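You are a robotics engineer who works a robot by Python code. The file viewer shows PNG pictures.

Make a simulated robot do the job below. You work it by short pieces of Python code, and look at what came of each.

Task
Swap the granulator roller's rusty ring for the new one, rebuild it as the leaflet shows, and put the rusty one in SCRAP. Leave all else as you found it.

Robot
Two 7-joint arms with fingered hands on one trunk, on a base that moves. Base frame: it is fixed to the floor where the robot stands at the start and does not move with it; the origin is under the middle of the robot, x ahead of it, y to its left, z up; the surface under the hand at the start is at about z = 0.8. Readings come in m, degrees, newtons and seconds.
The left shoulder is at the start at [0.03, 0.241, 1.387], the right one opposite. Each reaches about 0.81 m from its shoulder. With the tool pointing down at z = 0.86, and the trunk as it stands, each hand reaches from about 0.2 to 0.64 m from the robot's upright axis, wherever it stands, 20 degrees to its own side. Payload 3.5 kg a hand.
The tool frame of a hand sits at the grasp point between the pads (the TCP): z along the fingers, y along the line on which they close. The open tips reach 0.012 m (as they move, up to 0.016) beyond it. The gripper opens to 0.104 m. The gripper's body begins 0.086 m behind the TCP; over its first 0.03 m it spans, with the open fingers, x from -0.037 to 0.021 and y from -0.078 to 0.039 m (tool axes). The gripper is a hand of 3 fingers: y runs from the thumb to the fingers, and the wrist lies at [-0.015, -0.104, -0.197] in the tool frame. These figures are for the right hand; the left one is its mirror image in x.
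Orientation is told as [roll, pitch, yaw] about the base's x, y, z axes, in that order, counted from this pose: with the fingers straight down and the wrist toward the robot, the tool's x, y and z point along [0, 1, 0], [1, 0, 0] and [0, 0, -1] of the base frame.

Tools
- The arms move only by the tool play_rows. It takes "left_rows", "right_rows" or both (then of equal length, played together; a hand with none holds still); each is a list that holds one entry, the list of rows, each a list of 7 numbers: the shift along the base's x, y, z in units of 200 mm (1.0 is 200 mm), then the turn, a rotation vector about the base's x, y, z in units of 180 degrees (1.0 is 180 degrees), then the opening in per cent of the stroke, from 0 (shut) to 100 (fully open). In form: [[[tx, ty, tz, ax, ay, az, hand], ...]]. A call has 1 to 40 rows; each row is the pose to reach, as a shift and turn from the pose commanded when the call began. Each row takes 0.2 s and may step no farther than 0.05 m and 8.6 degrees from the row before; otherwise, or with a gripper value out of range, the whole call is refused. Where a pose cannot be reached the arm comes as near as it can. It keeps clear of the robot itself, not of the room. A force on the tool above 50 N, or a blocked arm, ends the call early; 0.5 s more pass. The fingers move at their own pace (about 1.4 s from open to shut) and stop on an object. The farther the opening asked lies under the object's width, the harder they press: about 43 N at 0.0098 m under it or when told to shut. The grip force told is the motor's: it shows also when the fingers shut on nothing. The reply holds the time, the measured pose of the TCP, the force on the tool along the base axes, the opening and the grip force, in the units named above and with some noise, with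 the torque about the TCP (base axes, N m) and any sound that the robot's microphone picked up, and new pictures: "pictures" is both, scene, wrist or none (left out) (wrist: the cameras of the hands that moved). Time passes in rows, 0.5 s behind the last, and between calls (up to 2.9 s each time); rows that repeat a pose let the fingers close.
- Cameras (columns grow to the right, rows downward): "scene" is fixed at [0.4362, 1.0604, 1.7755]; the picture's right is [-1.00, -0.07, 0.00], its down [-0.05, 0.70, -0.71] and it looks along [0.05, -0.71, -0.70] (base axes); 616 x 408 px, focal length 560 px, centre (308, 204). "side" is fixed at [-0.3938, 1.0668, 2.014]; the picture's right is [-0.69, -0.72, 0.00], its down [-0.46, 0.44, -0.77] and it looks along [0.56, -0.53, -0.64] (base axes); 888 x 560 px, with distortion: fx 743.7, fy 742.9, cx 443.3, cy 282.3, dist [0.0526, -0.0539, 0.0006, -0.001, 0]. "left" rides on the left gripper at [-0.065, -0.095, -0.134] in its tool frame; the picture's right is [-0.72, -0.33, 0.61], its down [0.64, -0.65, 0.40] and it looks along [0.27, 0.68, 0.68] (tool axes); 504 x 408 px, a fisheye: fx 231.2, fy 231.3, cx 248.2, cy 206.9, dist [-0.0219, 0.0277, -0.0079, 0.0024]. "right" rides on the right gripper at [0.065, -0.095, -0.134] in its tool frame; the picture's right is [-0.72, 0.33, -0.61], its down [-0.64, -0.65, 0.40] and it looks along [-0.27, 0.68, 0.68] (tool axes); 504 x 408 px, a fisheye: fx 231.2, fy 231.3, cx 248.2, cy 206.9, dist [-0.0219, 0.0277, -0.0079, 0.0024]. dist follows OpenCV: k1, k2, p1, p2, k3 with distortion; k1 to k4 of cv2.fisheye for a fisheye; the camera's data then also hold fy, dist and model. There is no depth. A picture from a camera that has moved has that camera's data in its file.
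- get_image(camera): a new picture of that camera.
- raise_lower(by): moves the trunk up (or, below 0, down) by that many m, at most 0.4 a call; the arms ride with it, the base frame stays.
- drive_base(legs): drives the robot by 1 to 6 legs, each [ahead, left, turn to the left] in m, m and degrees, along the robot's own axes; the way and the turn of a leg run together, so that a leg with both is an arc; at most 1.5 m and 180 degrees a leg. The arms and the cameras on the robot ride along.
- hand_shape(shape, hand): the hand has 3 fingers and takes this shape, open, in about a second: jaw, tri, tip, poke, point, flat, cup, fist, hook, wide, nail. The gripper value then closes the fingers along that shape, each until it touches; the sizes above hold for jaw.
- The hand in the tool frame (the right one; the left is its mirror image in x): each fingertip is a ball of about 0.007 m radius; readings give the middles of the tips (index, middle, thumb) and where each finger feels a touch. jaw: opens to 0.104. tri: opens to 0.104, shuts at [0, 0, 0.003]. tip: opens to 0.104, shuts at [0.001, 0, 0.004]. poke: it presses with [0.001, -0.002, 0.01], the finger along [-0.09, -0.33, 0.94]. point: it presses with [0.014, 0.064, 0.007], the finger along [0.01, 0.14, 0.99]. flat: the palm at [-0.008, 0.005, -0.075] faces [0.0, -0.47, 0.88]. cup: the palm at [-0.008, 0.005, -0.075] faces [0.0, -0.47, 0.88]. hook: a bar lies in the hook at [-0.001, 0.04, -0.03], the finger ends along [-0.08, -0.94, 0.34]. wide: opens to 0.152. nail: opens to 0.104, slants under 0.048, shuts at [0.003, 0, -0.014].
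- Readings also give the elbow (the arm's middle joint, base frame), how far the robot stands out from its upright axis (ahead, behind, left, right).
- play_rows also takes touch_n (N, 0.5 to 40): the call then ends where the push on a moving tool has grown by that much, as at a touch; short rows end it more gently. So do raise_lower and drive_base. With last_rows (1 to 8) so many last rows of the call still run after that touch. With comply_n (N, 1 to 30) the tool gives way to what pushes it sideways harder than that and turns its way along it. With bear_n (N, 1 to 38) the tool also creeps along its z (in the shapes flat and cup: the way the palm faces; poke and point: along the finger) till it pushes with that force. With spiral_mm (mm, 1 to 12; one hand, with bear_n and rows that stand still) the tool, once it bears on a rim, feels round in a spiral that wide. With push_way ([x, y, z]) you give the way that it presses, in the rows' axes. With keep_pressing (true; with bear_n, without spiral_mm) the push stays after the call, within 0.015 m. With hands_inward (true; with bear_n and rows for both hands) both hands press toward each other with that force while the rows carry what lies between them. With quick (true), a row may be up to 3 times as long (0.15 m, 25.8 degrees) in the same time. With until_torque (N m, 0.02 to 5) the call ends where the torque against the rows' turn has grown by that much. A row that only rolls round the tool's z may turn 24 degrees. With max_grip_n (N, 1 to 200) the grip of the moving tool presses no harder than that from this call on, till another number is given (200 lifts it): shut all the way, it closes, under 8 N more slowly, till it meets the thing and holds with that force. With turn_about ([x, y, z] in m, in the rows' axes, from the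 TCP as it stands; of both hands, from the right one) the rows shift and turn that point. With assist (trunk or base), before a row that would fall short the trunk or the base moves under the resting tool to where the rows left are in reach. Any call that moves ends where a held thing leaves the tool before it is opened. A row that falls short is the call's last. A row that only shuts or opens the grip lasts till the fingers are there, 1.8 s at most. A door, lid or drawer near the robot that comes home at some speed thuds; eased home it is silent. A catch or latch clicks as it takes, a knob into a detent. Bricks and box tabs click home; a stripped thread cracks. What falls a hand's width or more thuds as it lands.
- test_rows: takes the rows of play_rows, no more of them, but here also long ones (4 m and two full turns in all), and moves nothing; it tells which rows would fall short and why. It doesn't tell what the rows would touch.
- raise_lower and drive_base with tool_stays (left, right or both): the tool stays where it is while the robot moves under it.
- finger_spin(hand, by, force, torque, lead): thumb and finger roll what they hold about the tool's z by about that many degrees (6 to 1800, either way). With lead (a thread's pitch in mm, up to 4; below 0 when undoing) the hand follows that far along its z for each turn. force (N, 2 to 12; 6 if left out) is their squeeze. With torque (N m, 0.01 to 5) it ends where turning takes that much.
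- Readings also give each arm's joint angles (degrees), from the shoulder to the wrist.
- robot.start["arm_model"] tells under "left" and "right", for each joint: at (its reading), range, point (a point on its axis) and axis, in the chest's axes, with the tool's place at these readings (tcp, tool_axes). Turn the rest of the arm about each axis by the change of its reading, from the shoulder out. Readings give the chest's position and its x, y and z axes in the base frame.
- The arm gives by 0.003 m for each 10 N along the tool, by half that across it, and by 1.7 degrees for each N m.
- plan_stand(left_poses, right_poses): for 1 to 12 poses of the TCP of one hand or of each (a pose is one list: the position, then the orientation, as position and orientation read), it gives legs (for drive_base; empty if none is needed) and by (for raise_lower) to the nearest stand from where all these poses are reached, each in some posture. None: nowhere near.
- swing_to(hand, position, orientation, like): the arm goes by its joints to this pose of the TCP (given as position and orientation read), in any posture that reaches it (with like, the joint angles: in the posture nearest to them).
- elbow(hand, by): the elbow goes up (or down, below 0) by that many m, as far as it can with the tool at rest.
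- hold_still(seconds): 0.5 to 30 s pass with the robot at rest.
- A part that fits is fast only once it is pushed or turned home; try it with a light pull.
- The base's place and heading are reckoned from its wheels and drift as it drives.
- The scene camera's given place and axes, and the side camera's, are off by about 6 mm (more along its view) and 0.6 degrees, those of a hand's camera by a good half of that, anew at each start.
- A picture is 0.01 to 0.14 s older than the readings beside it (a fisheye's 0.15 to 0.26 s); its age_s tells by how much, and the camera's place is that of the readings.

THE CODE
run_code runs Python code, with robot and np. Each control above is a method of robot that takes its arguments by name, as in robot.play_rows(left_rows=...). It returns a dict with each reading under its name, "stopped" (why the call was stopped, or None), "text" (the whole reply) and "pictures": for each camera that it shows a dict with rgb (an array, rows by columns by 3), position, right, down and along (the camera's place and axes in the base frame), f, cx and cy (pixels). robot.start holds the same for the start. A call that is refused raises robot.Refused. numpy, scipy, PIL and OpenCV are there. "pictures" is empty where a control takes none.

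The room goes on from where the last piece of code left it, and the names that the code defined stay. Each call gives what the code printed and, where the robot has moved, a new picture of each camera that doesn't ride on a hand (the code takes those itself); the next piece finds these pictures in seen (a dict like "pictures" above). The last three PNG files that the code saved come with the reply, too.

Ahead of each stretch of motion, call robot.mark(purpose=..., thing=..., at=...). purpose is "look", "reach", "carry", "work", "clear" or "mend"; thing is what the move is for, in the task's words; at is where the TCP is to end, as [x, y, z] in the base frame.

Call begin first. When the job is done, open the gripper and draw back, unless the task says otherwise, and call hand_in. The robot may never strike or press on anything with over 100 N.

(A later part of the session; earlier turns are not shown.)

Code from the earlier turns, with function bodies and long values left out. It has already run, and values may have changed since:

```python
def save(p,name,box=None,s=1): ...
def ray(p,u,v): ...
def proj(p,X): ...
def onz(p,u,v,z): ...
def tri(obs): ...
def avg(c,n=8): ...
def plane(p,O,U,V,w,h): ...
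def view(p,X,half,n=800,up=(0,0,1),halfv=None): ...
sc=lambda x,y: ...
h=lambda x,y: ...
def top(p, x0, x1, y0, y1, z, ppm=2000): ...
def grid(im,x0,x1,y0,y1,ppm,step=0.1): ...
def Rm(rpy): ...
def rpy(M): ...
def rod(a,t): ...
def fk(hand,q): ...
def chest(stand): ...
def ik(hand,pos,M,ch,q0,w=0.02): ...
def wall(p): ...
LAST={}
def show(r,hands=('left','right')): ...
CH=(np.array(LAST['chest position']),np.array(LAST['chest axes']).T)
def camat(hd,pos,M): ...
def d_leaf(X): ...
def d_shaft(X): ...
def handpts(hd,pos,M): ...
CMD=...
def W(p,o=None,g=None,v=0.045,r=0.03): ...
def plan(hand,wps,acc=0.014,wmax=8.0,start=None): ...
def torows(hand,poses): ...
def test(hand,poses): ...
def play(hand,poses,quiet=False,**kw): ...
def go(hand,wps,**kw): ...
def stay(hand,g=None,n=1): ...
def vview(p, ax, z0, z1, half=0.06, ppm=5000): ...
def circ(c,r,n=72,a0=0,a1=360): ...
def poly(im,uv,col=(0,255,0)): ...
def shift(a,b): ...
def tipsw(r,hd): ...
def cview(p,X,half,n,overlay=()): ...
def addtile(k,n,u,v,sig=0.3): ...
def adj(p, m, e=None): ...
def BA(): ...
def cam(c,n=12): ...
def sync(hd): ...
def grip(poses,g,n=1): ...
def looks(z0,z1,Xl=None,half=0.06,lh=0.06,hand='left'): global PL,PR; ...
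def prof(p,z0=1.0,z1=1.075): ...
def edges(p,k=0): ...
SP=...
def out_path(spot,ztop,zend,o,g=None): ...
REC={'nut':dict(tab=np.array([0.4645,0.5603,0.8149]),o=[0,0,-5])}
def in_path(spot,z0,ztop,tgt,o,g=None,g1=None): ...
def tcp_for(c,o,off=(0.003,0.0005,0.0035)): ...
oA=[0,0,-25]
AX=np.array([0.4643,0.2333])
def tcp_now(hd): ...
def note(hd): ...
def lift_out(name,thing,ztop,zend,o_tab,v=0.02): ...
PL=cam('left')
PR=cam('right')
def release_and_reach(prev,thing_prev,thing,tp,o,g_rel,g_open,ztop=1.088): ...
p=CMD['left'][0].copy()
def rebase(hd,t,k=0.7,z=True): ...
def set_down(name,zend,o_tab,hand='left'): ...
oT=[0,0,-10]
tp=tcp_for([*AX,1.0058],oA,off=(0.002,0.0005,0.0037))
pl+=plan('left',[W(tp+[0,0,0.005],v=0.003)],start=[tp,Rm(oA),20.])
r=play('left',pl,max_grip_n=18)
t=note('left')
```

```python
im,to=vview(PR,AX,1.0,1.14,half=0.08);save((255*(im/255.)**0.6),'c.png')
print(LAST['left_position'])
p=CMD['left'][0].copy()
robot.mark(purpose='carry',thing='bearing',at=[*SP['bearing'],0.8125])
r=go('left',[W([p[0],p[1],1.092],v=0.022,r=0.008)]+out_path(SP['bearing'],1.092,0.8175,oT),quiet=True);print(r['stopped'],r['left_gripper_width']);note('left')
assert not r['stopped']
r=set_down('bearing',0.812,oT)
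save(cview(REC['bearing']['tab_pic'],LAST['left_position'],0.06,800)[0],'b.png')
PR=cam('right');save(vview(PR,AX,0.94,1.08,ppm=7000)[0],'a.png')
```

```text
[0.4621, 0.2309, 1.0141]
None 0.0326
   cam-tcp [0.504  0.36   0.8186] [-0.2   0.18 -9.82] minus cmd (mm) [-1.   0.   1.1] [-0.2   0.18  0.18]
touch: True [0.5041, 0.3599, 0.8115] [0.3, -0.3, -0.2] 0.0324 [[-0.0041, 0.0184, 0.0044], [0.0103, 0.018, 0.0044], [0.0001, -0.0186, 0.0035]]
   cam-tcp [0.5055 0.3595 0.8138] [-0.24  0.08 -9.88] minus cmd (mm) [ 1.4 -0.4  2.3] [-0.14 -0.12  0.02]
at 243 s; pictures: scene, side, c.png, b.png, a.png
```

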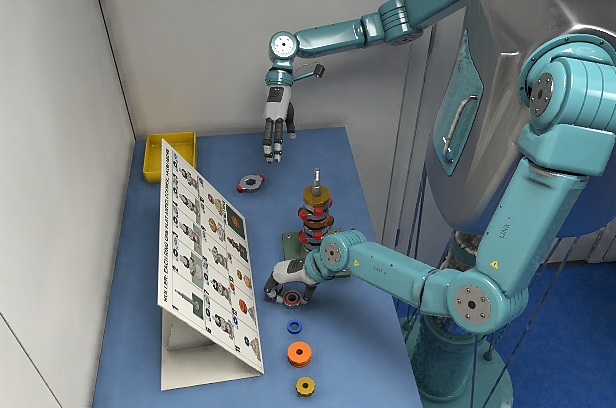

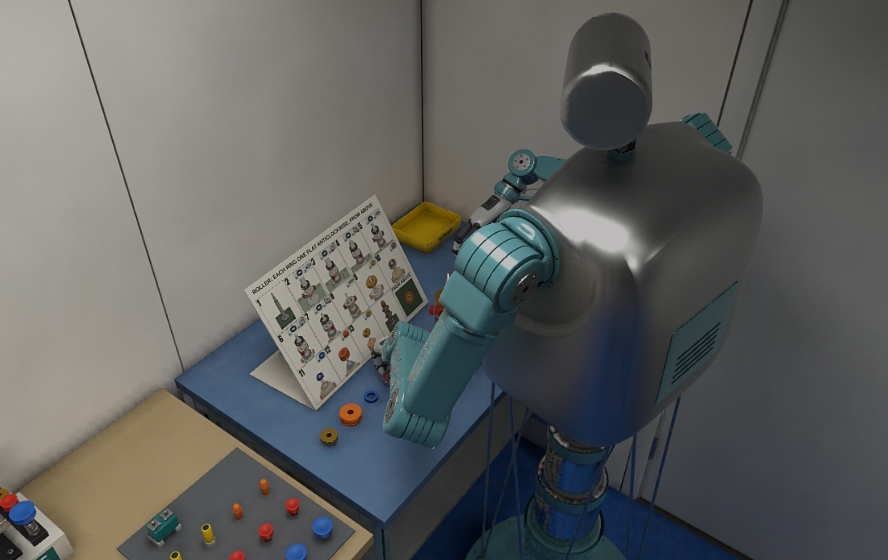

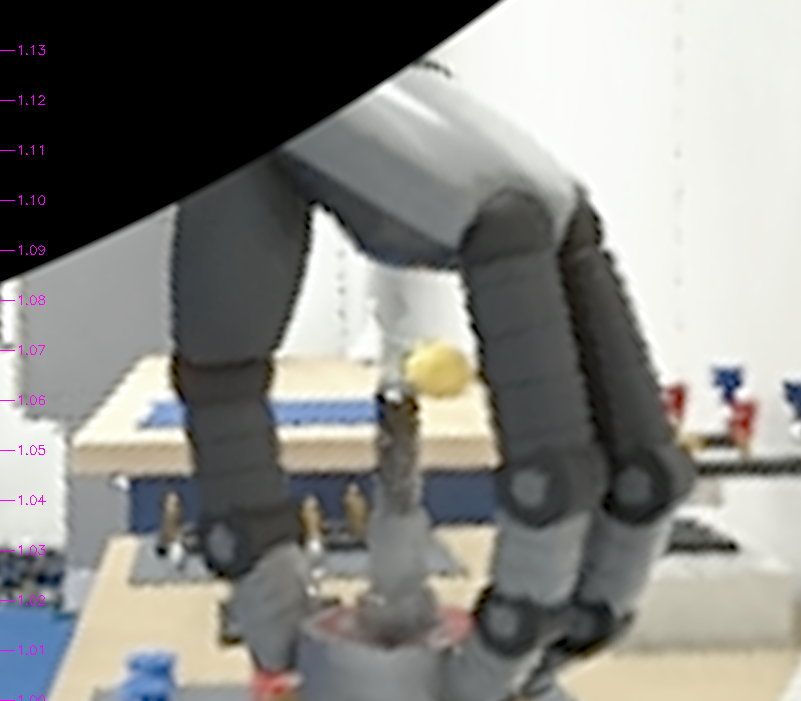

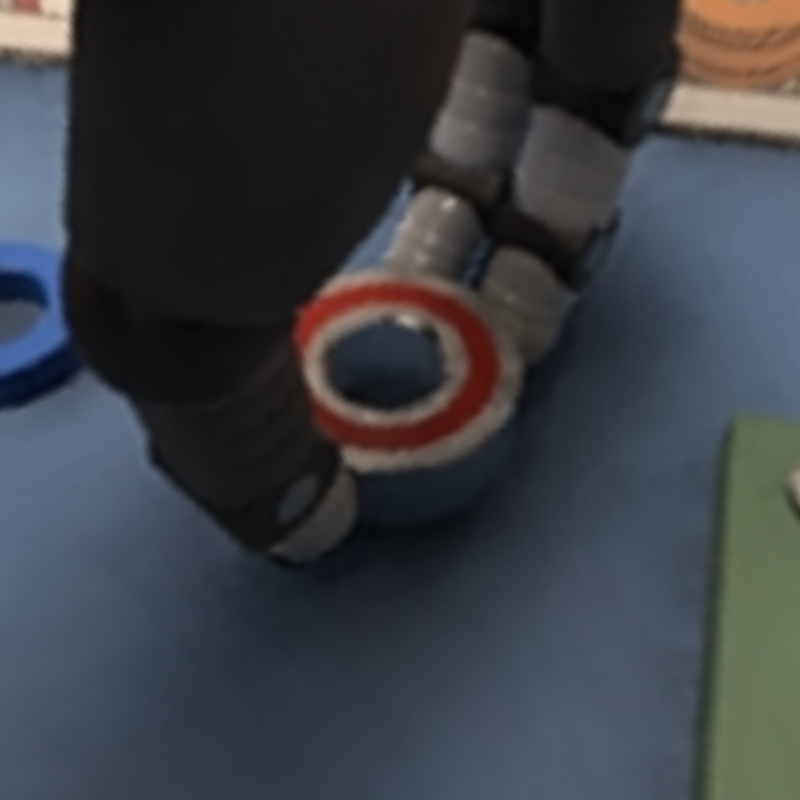

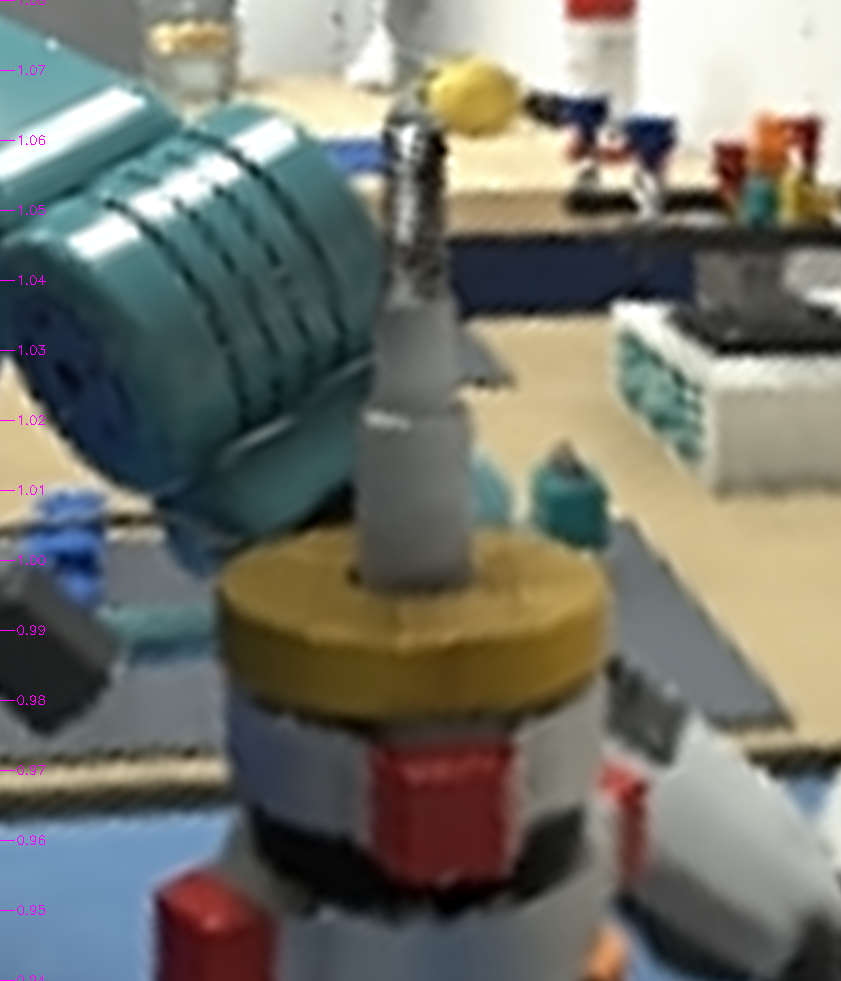

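```python
tp=tcp_for([*AX,0.9935],oA,off=(0.002,0.0005,0.0037))
r=release_and_reach('bearing','bearing','brass washer',tp,oA,52,70)
looks(0.95,1.09)
```

```text
t 247.6 stopped: None
left pos [0.461, 0.2319, 0.9964] ori [-0.1, 0.1, -24.8] F [-0.1, 0.1, -0.8] T [-0.01, 0.05, -0.02] w 0.0721 gf 0.0
   q [22.3, 18.2, -56.9, 117.2, 5.9, -82.1, 38.2] elbow [0.2502, 0.5295, 1.1183] tips [[-0.006, 0.0427, 0.0042], [0.0112, 0.0428, 0.0031], [-0.0009, -0.0444, 0.003]]
  | left joints allow a turn about the tool's z of: [220.0, -60.0]
  | chest position: [0.1126, 0.2189, 1.3873]
   cam-tcp [0.4621 0.2329 0.9973] [ -0.31   0.11 -24.89] minus cmd (mm) [-0.9  1.2  0.1] [-0.31  0.11  0.11]
at 248 s; pictures: scene, side, a.png
```

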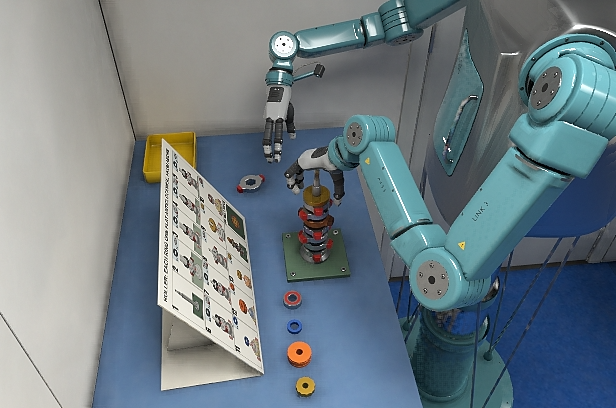

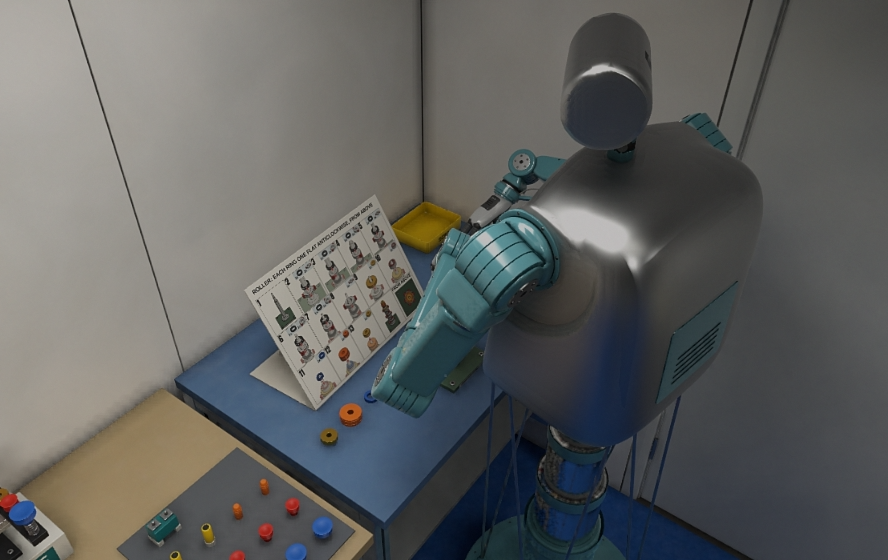

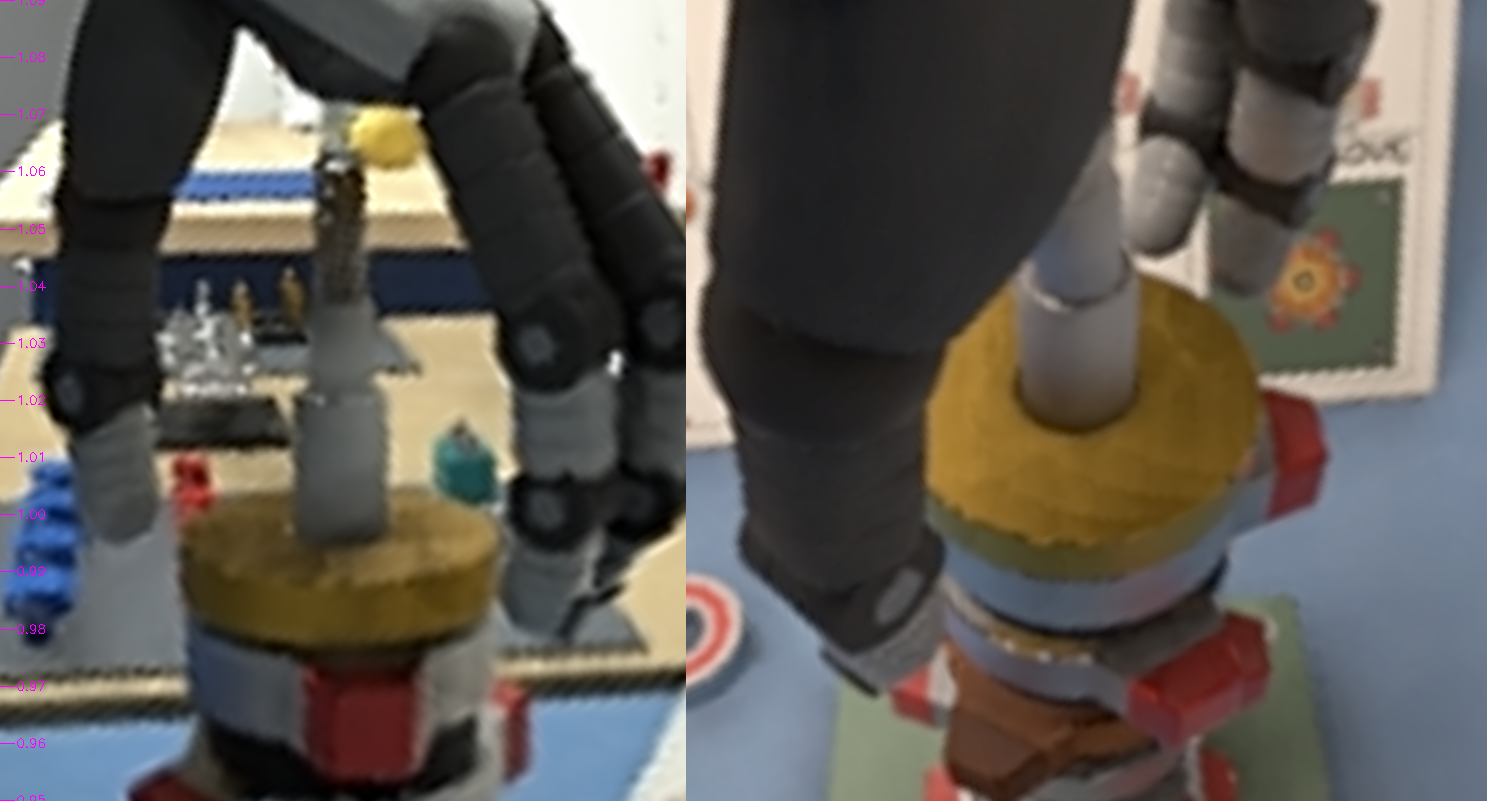

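```python
CMD['left'][0]=CMD['left'][0]+[-0.001,0.0005,0.0]
tp=tp-[0,0,0.001]
pl=grip(plan('left',[W(tp,oA,66,v=0.01)]),32,2)
pl+=plan('left',[W(tp+[0,0,0.005],v=0.003)],start=[tp,Rm(oA),32.])
r=play('left',pl,max_grip_n=22);t=note('left')
REC['washer']=dict(sh=tp.copy(),sh_meas=t-[0,0,0.005],o=oA,g=70)
looks(0.95,1.09)
```

```text
t 249.7 stopped: None
left pos [0.4645, 0.2305, 0.9991] ori [-0.2, 0.2, -24.8] F [-0.8, -0.4, -1.3] T [-0.01, -0.02, 0.0] w 0.0454 gf 21.5
   q [22.7, 17.6, -56.8, 117.0, 6.2, -82.6, 38.1] elbow [0.2548, 0.5265, 1.1162] tips [[-0.0063, 0.0299, 0.0041], [0.0108, 0.0313, 0.003], [0.0002, -0.0321, 0.0027]]
  | left_touch: [[-0.0054, 0.0258, 0.0034], [0.0093, 0.0275, 0.0028], [0.0004, -0.0276, 0.0025]]
  | left joints allow a turn about the tool's z of: [220.0, -50.0]
  | chest position: [0.1126, 0.219, 1.3873]
   cam-tcp [0.4635 0.2302 1.0011] [ -0.32   0.21 -24.86] minus cmd (mm) [ 0.5 -1.5 -0.1] [-0.32  0.21  0.14]
at 250 s; pictures: scene, side, a.png
```

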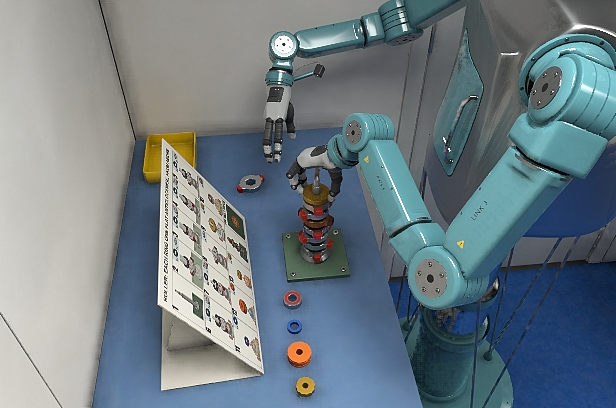

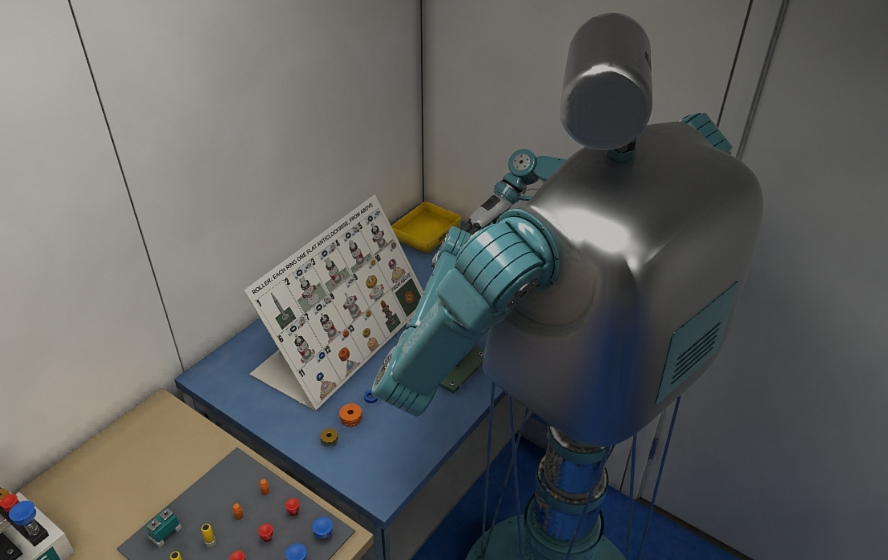

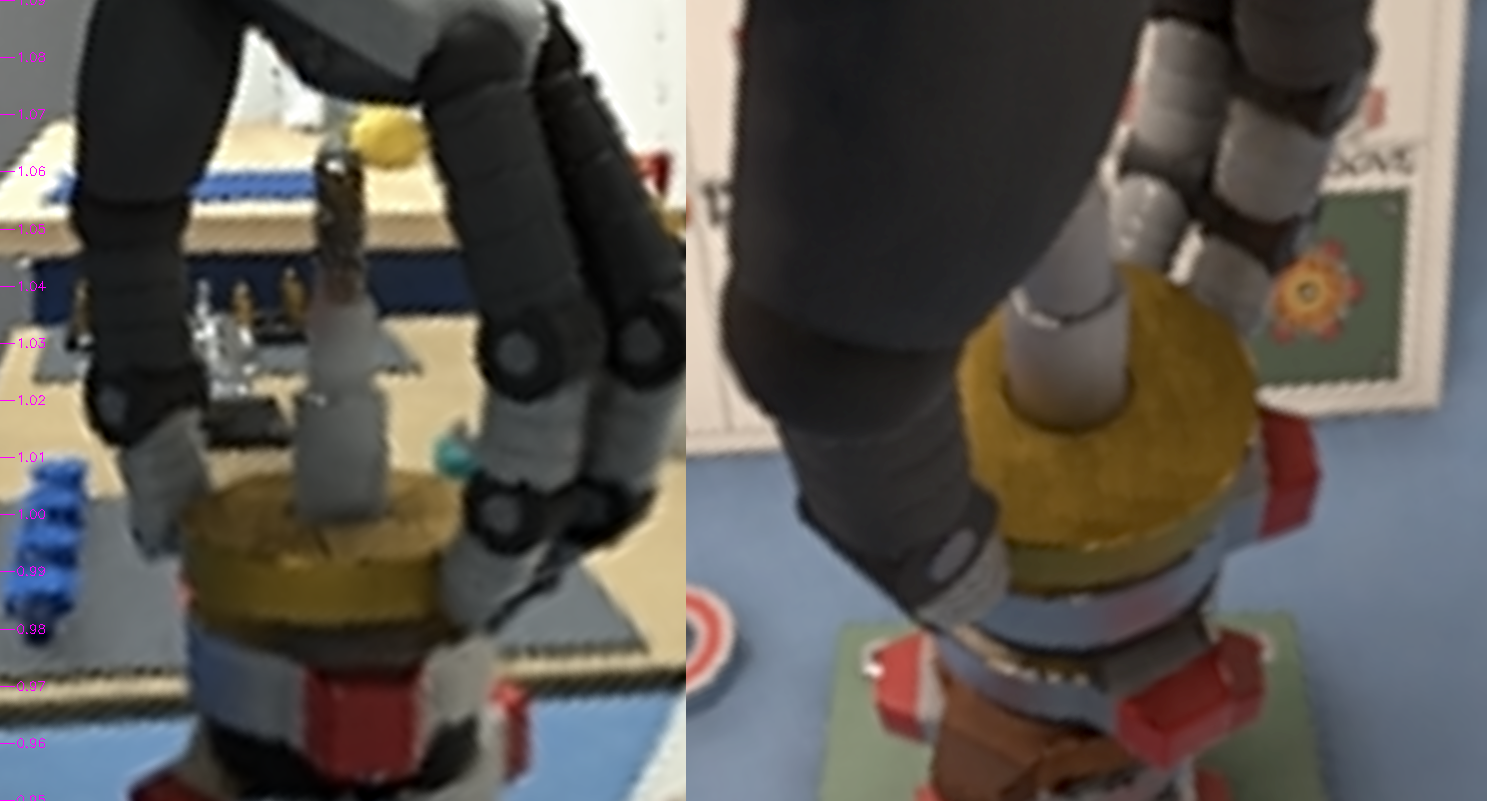

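```python
PRb=cam('right');PLb=cam('left')
print(PRb['position'],PR['position'],PLb['position'],PL['position'],PRb['age_s'])
save(np.hstack([vview(PR,AX,0.95,1.09,ppm=5700)[0],vview(PRb,AX,0.95,1.09,ppm=5700)[0]]),'a.png')
```

```text
[ 0.4826 -0.0608  1.0862] [ 0.4826 -0.0608  1.0862] [0.3515 0.2134 1.1329] [0.3515 0.2134 1.1329] 0.211
at 250 s; pictures: a.png
```

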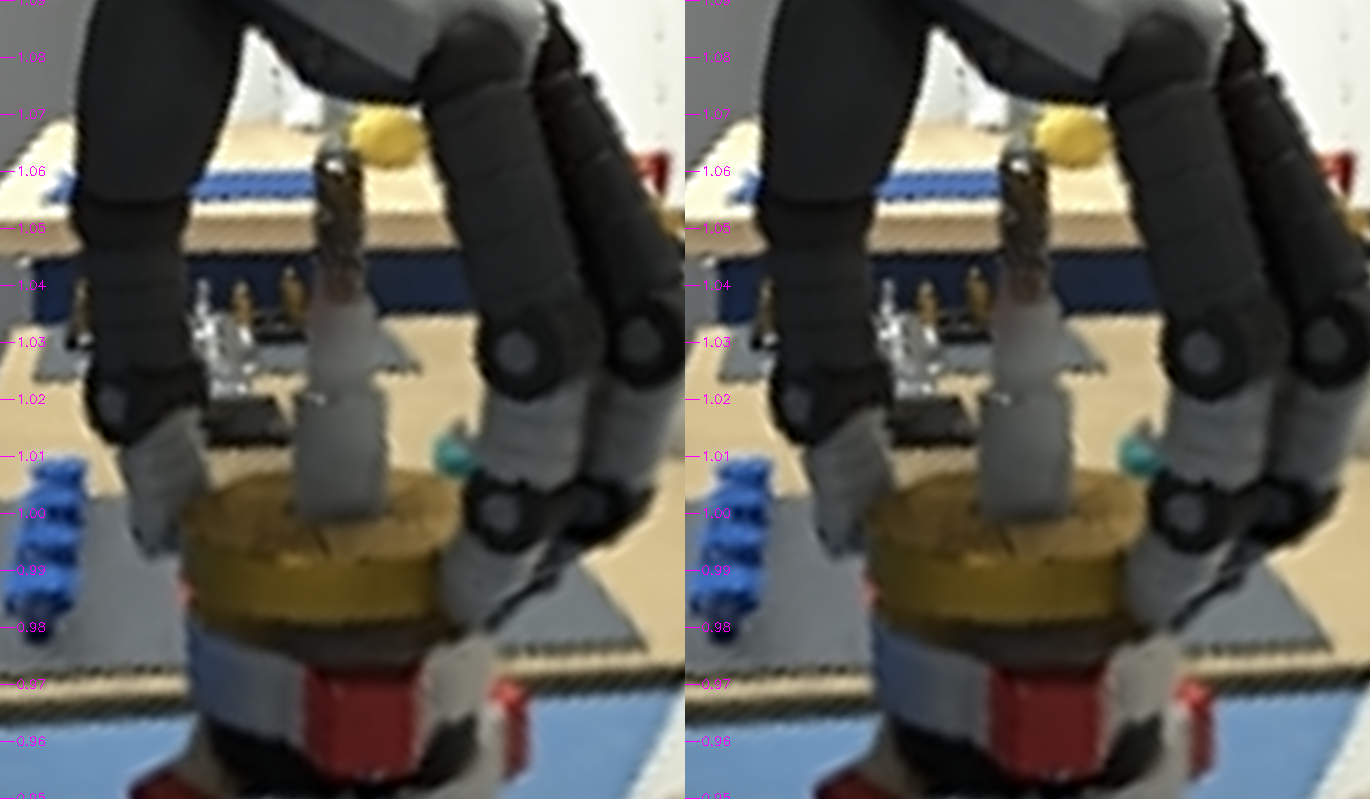

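```python
p=CMD['left'][0].copy()
robot.mark(purpose='carry',thing='brass washer',at=[*SP['washer'],0.811])
r=go('left',[W([p[0],p[1],1.09],v=0.022,r=0.008)]+out_path(SP['washer'],1.09,0.816,[0,0,0]),quiet=True);print(r['stopped'],r['left_gripper_width']);note('left')
assert not r['stopped']
r=set_down('washer',0.811,[0,0,0])
save(cview(REC['washer']['tab_pic'],LAST['left_position'],0.06,800)[0],'b.png')
PR=cam('right',24);PR7=PR;save(vview(PR,AX,0.89,1.08,ppm=6500)[0],'a.png')
```

```text
None 0.0447
   cam-tcp [0.3651 0.5489 0.8164] [-0.29  0.01 -0.25] minus cmd (mm) [ 0.1 -1.1  0.4] [-0.29  0.01 -0.25]
touch: True [0.3663, 0.5477, 0.8108] [1.6, -0.4, -0.5] 0.0435 [[-0.0052, 0.0257, 0.0045], [0.009, 0.0275, 0.0055], [0.0005, -0.0279, 0.0035]]
   cam-tcp [0.3664 0.5486 0.814 ] [-0.13 -0.03 -0.23] minus cmd (mm) [0.1 0.9 3.2] [-0.03  0.07 -0.03]
at 255 s; pictures: scene, side, b.png, a.png
```

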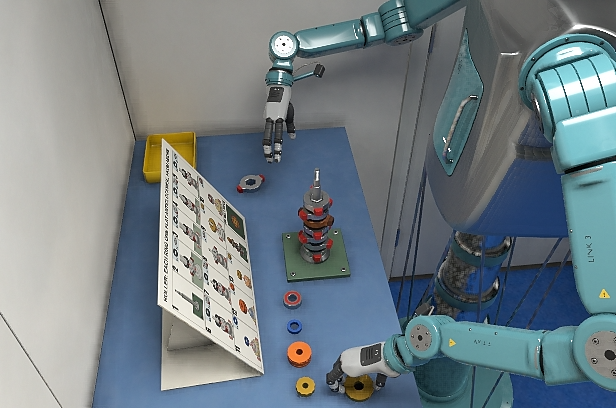

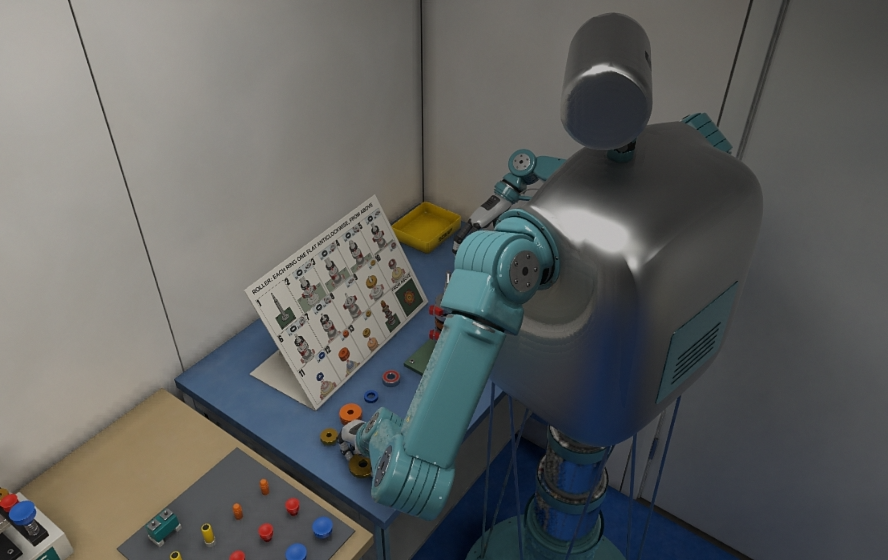

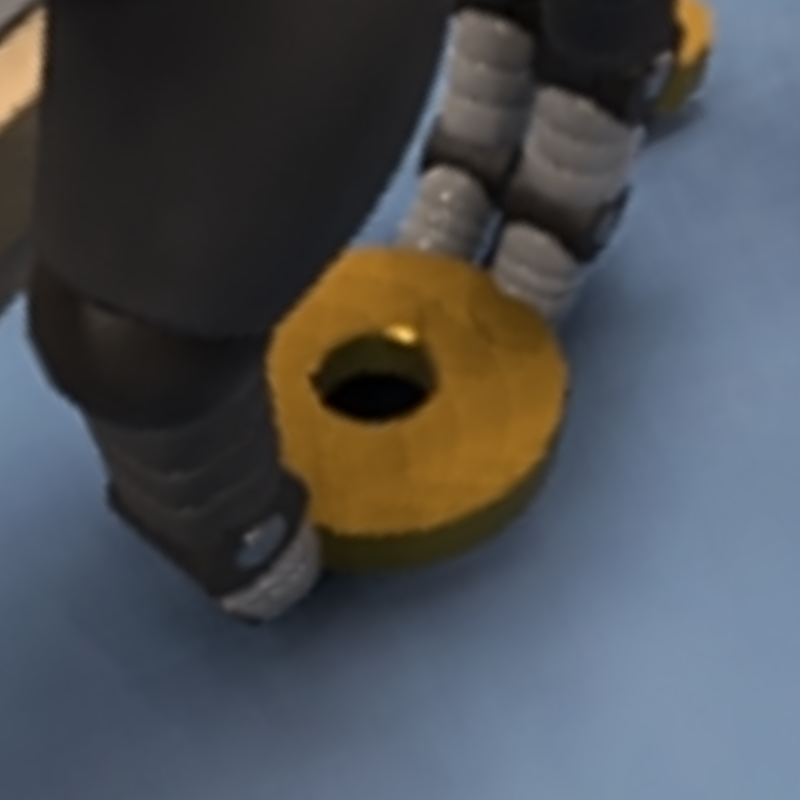

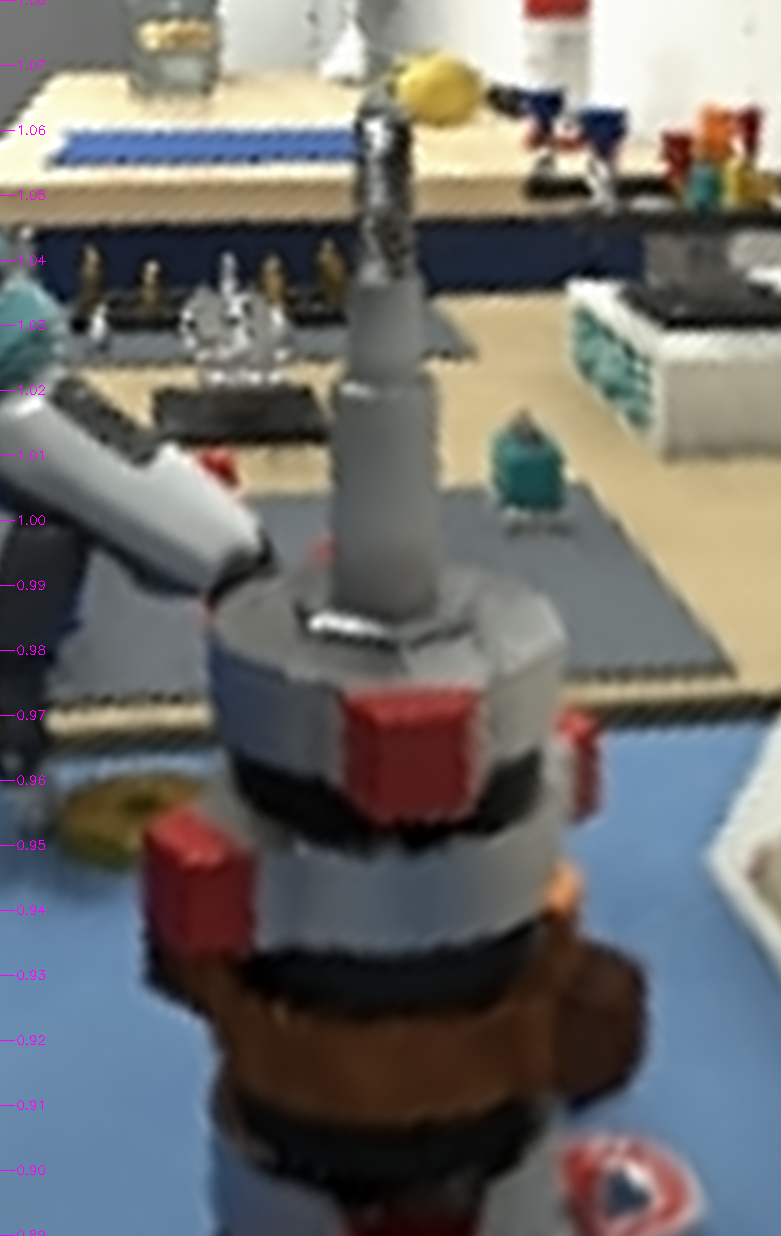

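```python
def lat(o,hand='left'):
    y=np.radians(o[2]);return np.array([-np.sin(y),np.cos(y),0])*(1 if hand=='left' else -1)
PIN=(0.0,0.0005,0.0037)
for yw in (-5,-15):
    o7=[-25,0,yw];tp=tcp_for([*AX,0.9794],o7,off=PIN);pre=tp+0.06*lat(o7)+[0,0,0.012]
    s=CMD['left'][0]
    pl=plan('left',[W(s+[0,0,0.05],r=0.035),W(pre,o7,r=0.01),W(tp,r=0),W([*tp[:2],1.088],r=0.008)]+out_path(SP['r7'],1.088,0.812,[-25,0,yw]));test('left',pl)
    for z in (tp[2],1.088):
        q,e,er,mg,el=ik('left',[*tp[:2],z],Rm(o7),CH,np.array([25,18,-57,119,8,-85,39.]),w=0.002);print(yw,z,q.round())
```

```text
25 rows: every row is in reach
left fingertips at the last pose, as now bent (base frame): [[0.41, 0.453, 0.81], [0.412, 0.469, 0.803], [0.349, 0.465, 0.809]]
-5 0.9827533388120356 [ 11.  23. -48. 117.   8. -64.  60.]
-5 1.088 [ 20.  21. -45. 131.  15. -85.  61.]
25 rows: every row is in reach
left fingertips at the last pose, as now bent (base frame): [[0.408, 0.448, 0.81], [0.413, 0.464, 0.803], [0.349, 0.47, 0.809]]
-15 0.9827533388120356 [ 16.  27. -50. 115.  20. -59.  51.]
-15 1.088 [ 23.  25. -44. 129.  27. -80.  53.]
at 255 s; pictures: scene, side
```

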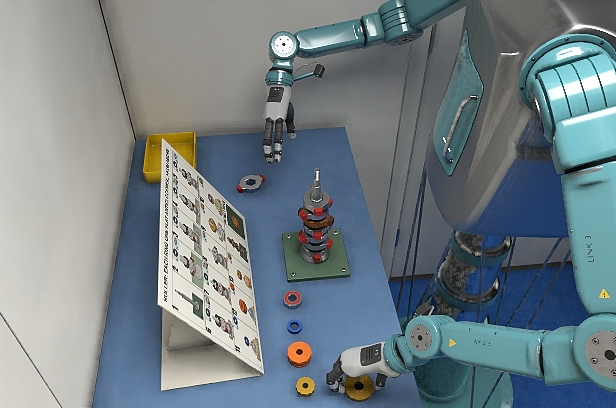

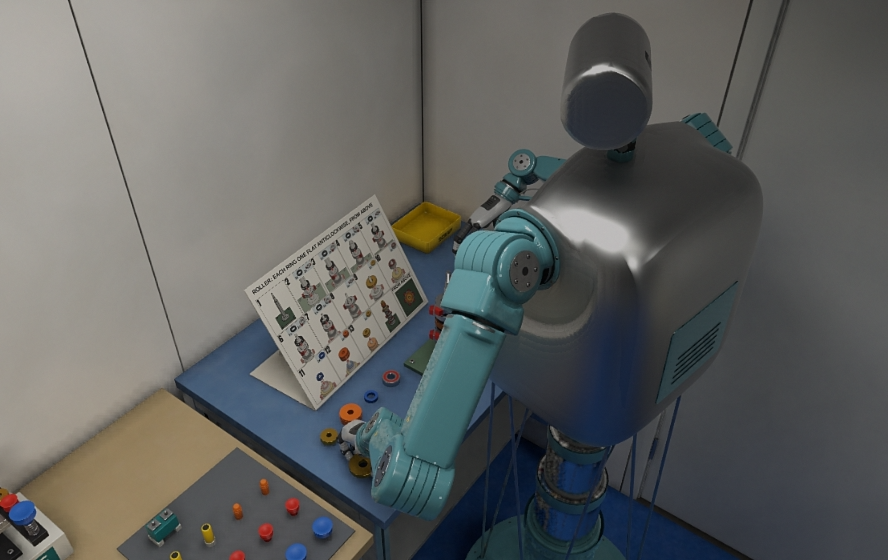

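```python
o7=[-25,0,0];tp=tcp_for([*AX,0.9794],o7,off=PIN);pre=tp+0.06*lat(o7)+[0,0,0.012]
s=CMD['left'][0].copy()
robot.mark(purpose='clear',thing='brass washer',at=list(s+[0,0,0.05]))
play('left',stay('left',66,1),quiet=True)
robot.mark(purpose='reach',thing='ring 7',at=list(tp))
r=go('left',[W(s+[0,0,0.05],r=0.035),W(pre,o7,80)],quiet=True);t=note('left')
r=robot.hand_shape(shape='tip',hand='left');CMD['left'][2]=100.;show(r,('left',));t=note('left');rebase('left',t)
r=go('left',[W(tp+0.004*lat(o7),g=74,v=0.02,r=0),W(tp,g=72,v=0.002)]);t=note('left')
looks(0.93,1.09)
```

```text
cam-tcp [0.4651 0.2934 0.9962] [-25.13   0.04   0.03] minus cmd (mm) [ 1.3 -1.5  1.4] [-0.13  0.04  0.03]
t 260.0 stopped: None
left pos [0.4648, 0.293, 0.9934] ori [-25.1, 0.2, 0.2] F [0.1, 0.0, 0.5] T [0.03, 0.02, 0.01] w 0.0985 gf 0.1
   q [4.6, 28.9, -38.5, 123.8, 10.6, -64.6, 58.6] elbow [0.1672, 0.5899, 1.1143] tips [[0.0002, 0.0592, 0.0013], [0.0092, -0.003, -0.0419], [0.0004, -0.0594, 0.0016]]
  | chest position: [0.1125, 0.2189, 1.3876]
   cam-tcp [0.4649 0.2936 0.996 ] [-25.15   0.02   0.04] minus cmd (mm) [ 1.1 -1.2  1.3] [-0.15  0.02  0.04]
   rebase mm [ 0.8 -1.1 -0. ]
t 261.7 stopped: None
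left pos [0.4634, 0.2352, 0.9817] ori [-25.0, 0.1, 0.2] F [-0.9, -0.5, 0.0] T [0.0, -0.02, -0.05] w 0.0786 gf 0.1
   q [6.1, 18.7, -43.8, 118.1, 2.0, -66.4, 59.4] elbow [0.1734, 0.5374, 1.099] tips [[-0.0007, 0.0434, 0.0044], [0.009, -0.004, -0.0475], [-0.001, -0.0459, 0.0025]]
  | left joints allow a turn about the tool's z of: [60.0, -40.0]
  | chest position: [0.1125, 0.2189, 1.3876]
   cam-tcp [0.4631 0.2355 0.9829] [-25.14   0.12   0.05] minus cmd (mm) [-0.7  0.6  0.1] [-0.14  0.12  0.05]
at 262 s; pictures: scene, side, a.png
```

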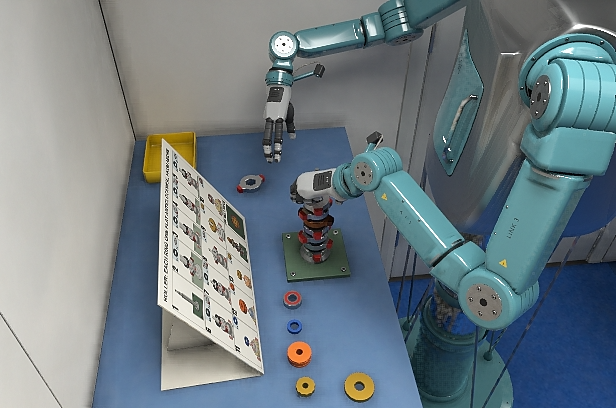

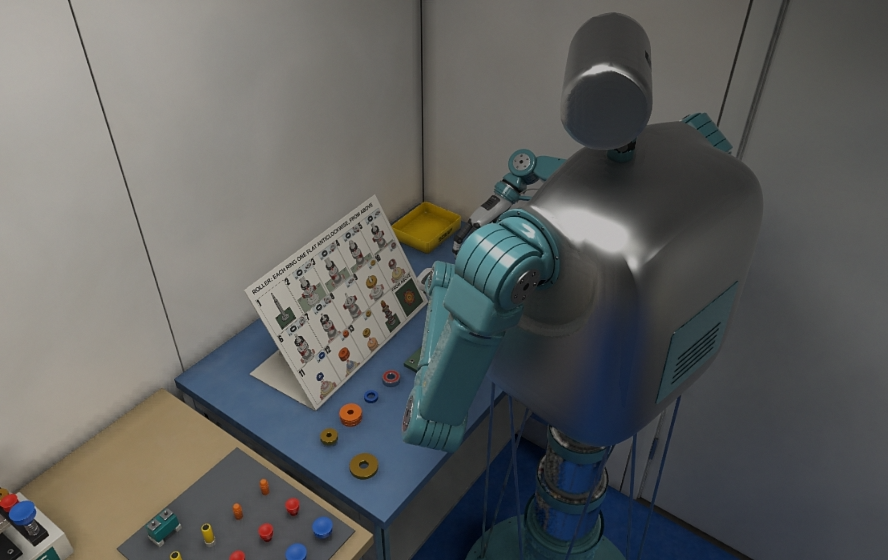

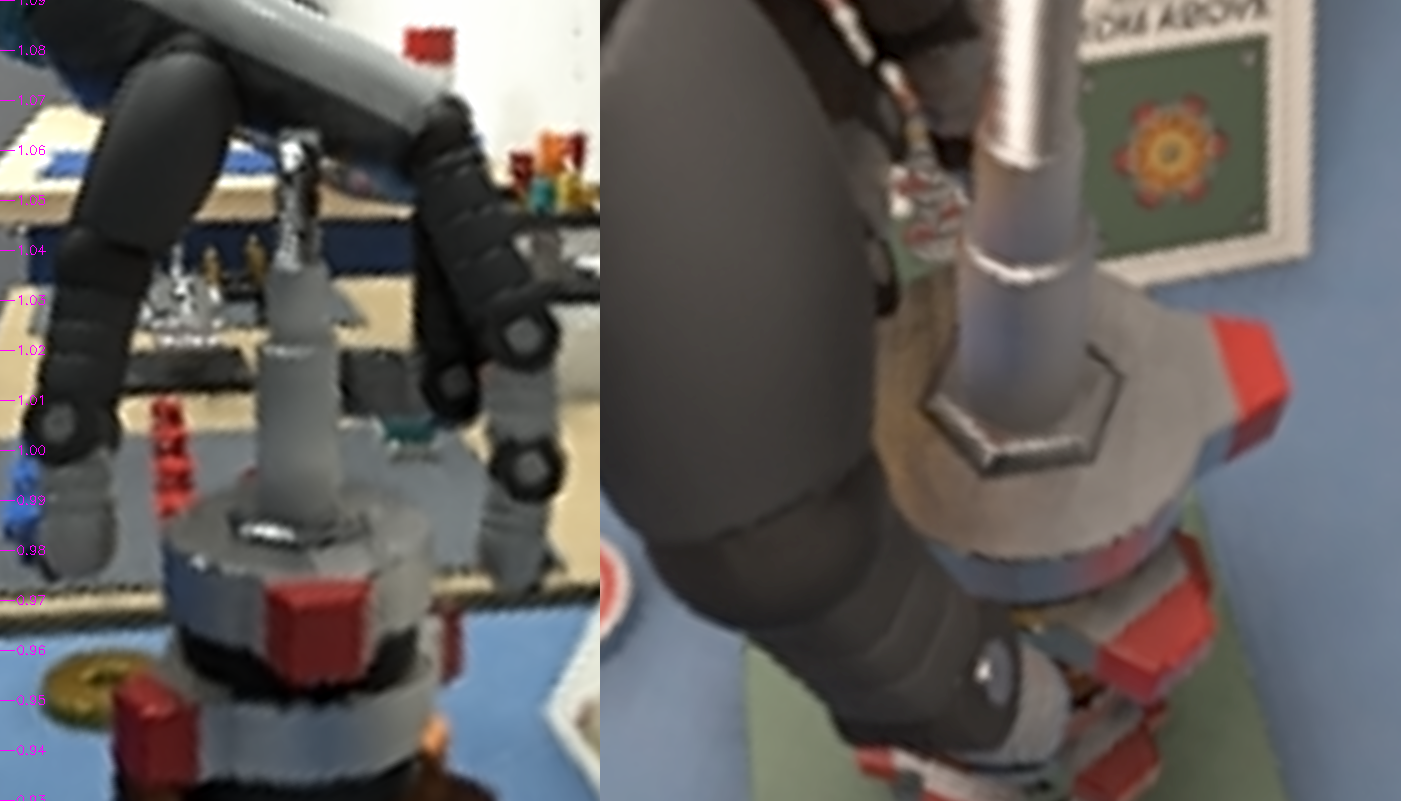

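```python
r=play('left',stay('left',30,3),max_grip_n=28);t=note('left')
REC['r7']=dict(sh=tp.copy(),sh_meas=0.5*(t+np.array(r['left_position'])),o=o7,g=72,sh_pic=cam('left'))
robot.mark(purpose='carry',thing='ring 7',at=[*SP['r7'],0.812])
r=go('left',[W(tp+[0,0,0.016],v=0.006,r=0),W([*tp[:2],1.084],v=0.025,r=0),W([*tp[:2],1.086],v=0.002)]);t=note('left')
looks(0.96,1.12)
save(cview(REC['r7']['sh_pic'],REC['r7']['sh_meas'],0.06,800)[0],'b.png')
```

```text
t 263.7 stopped: None
left pos [0.4643, 0.2359, 0.9811] ori [-24.9, 0.4, 0.7] F [0.9, 4.0, 0.7] T [0.05, 0.24, 0.27] w 0.0461 gf 28.1
   q [6.1, 18.4, -43.6, 117.9, 1.8, -67.0, 59.7] elbow [0.173, 0.5361, 1.0957] tips [[-0.0123, 0.0286, 0.0036], [0.0091, -0.0034, -0.0569], [0.0002, -0.0308, 0.0033]]
  | left_mean force: [0.94, 0.94, 0.17]
  | left_touch: [[-0.0113, 0.0254, 0.0034], -, [-0.0006, -0.026, 0.0031]]
  | right_mean force: [0.16, -0.13, -0.01]
  | left joints allow a turn about the tool's z of: [60.0, -40.0]
  | chest position: [0.1128, 0.2188, 1.3876]
   cam-tcp [0.4645 0.2374 0.9835] [-24.96   0.27   0.64] minus cmd (mm) [0.7 2.6 0.7] [0.04 0.27 0.64]
t 266.0 stopped: None
left pos [0.4631, 0.2352, 1.0853] ori [-25.1, 0.0, 0.2] F [0.5, -0.2, -2.3] T [-0.01, -0.01, -0.02] w 0.0436 gf 28.1
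   q [14.5, 15.2, -41.4, 131.9, 7.4, -88.7, 58.8] elbow [0.218, 0.5199, 1.1044] tips [[-0.0057, 0.0298, 0.0041], [0.0086, -0.0017, -0.0588], [-0.002, -0.0309, 0.0031]]
  | left_touch: [[-0.005, 0.0255, 0.0048], -, [-0.0005, -0.0272, 0.0034]]
  | left joints allow a turn about the tool's z of: [250.0, -30.0]
  | chest position: [0.1127, 0.2189, 1.3878]
   cam-tcp [0.4641 0.2337 1.0859] [-25.1    0.02   0.06] minus cmd (mm) [ 0.3 -1.1 -0.1] [-0.1   0.02  0.06]
at 266 s; pictures: scene, side, a.png, b.png
```

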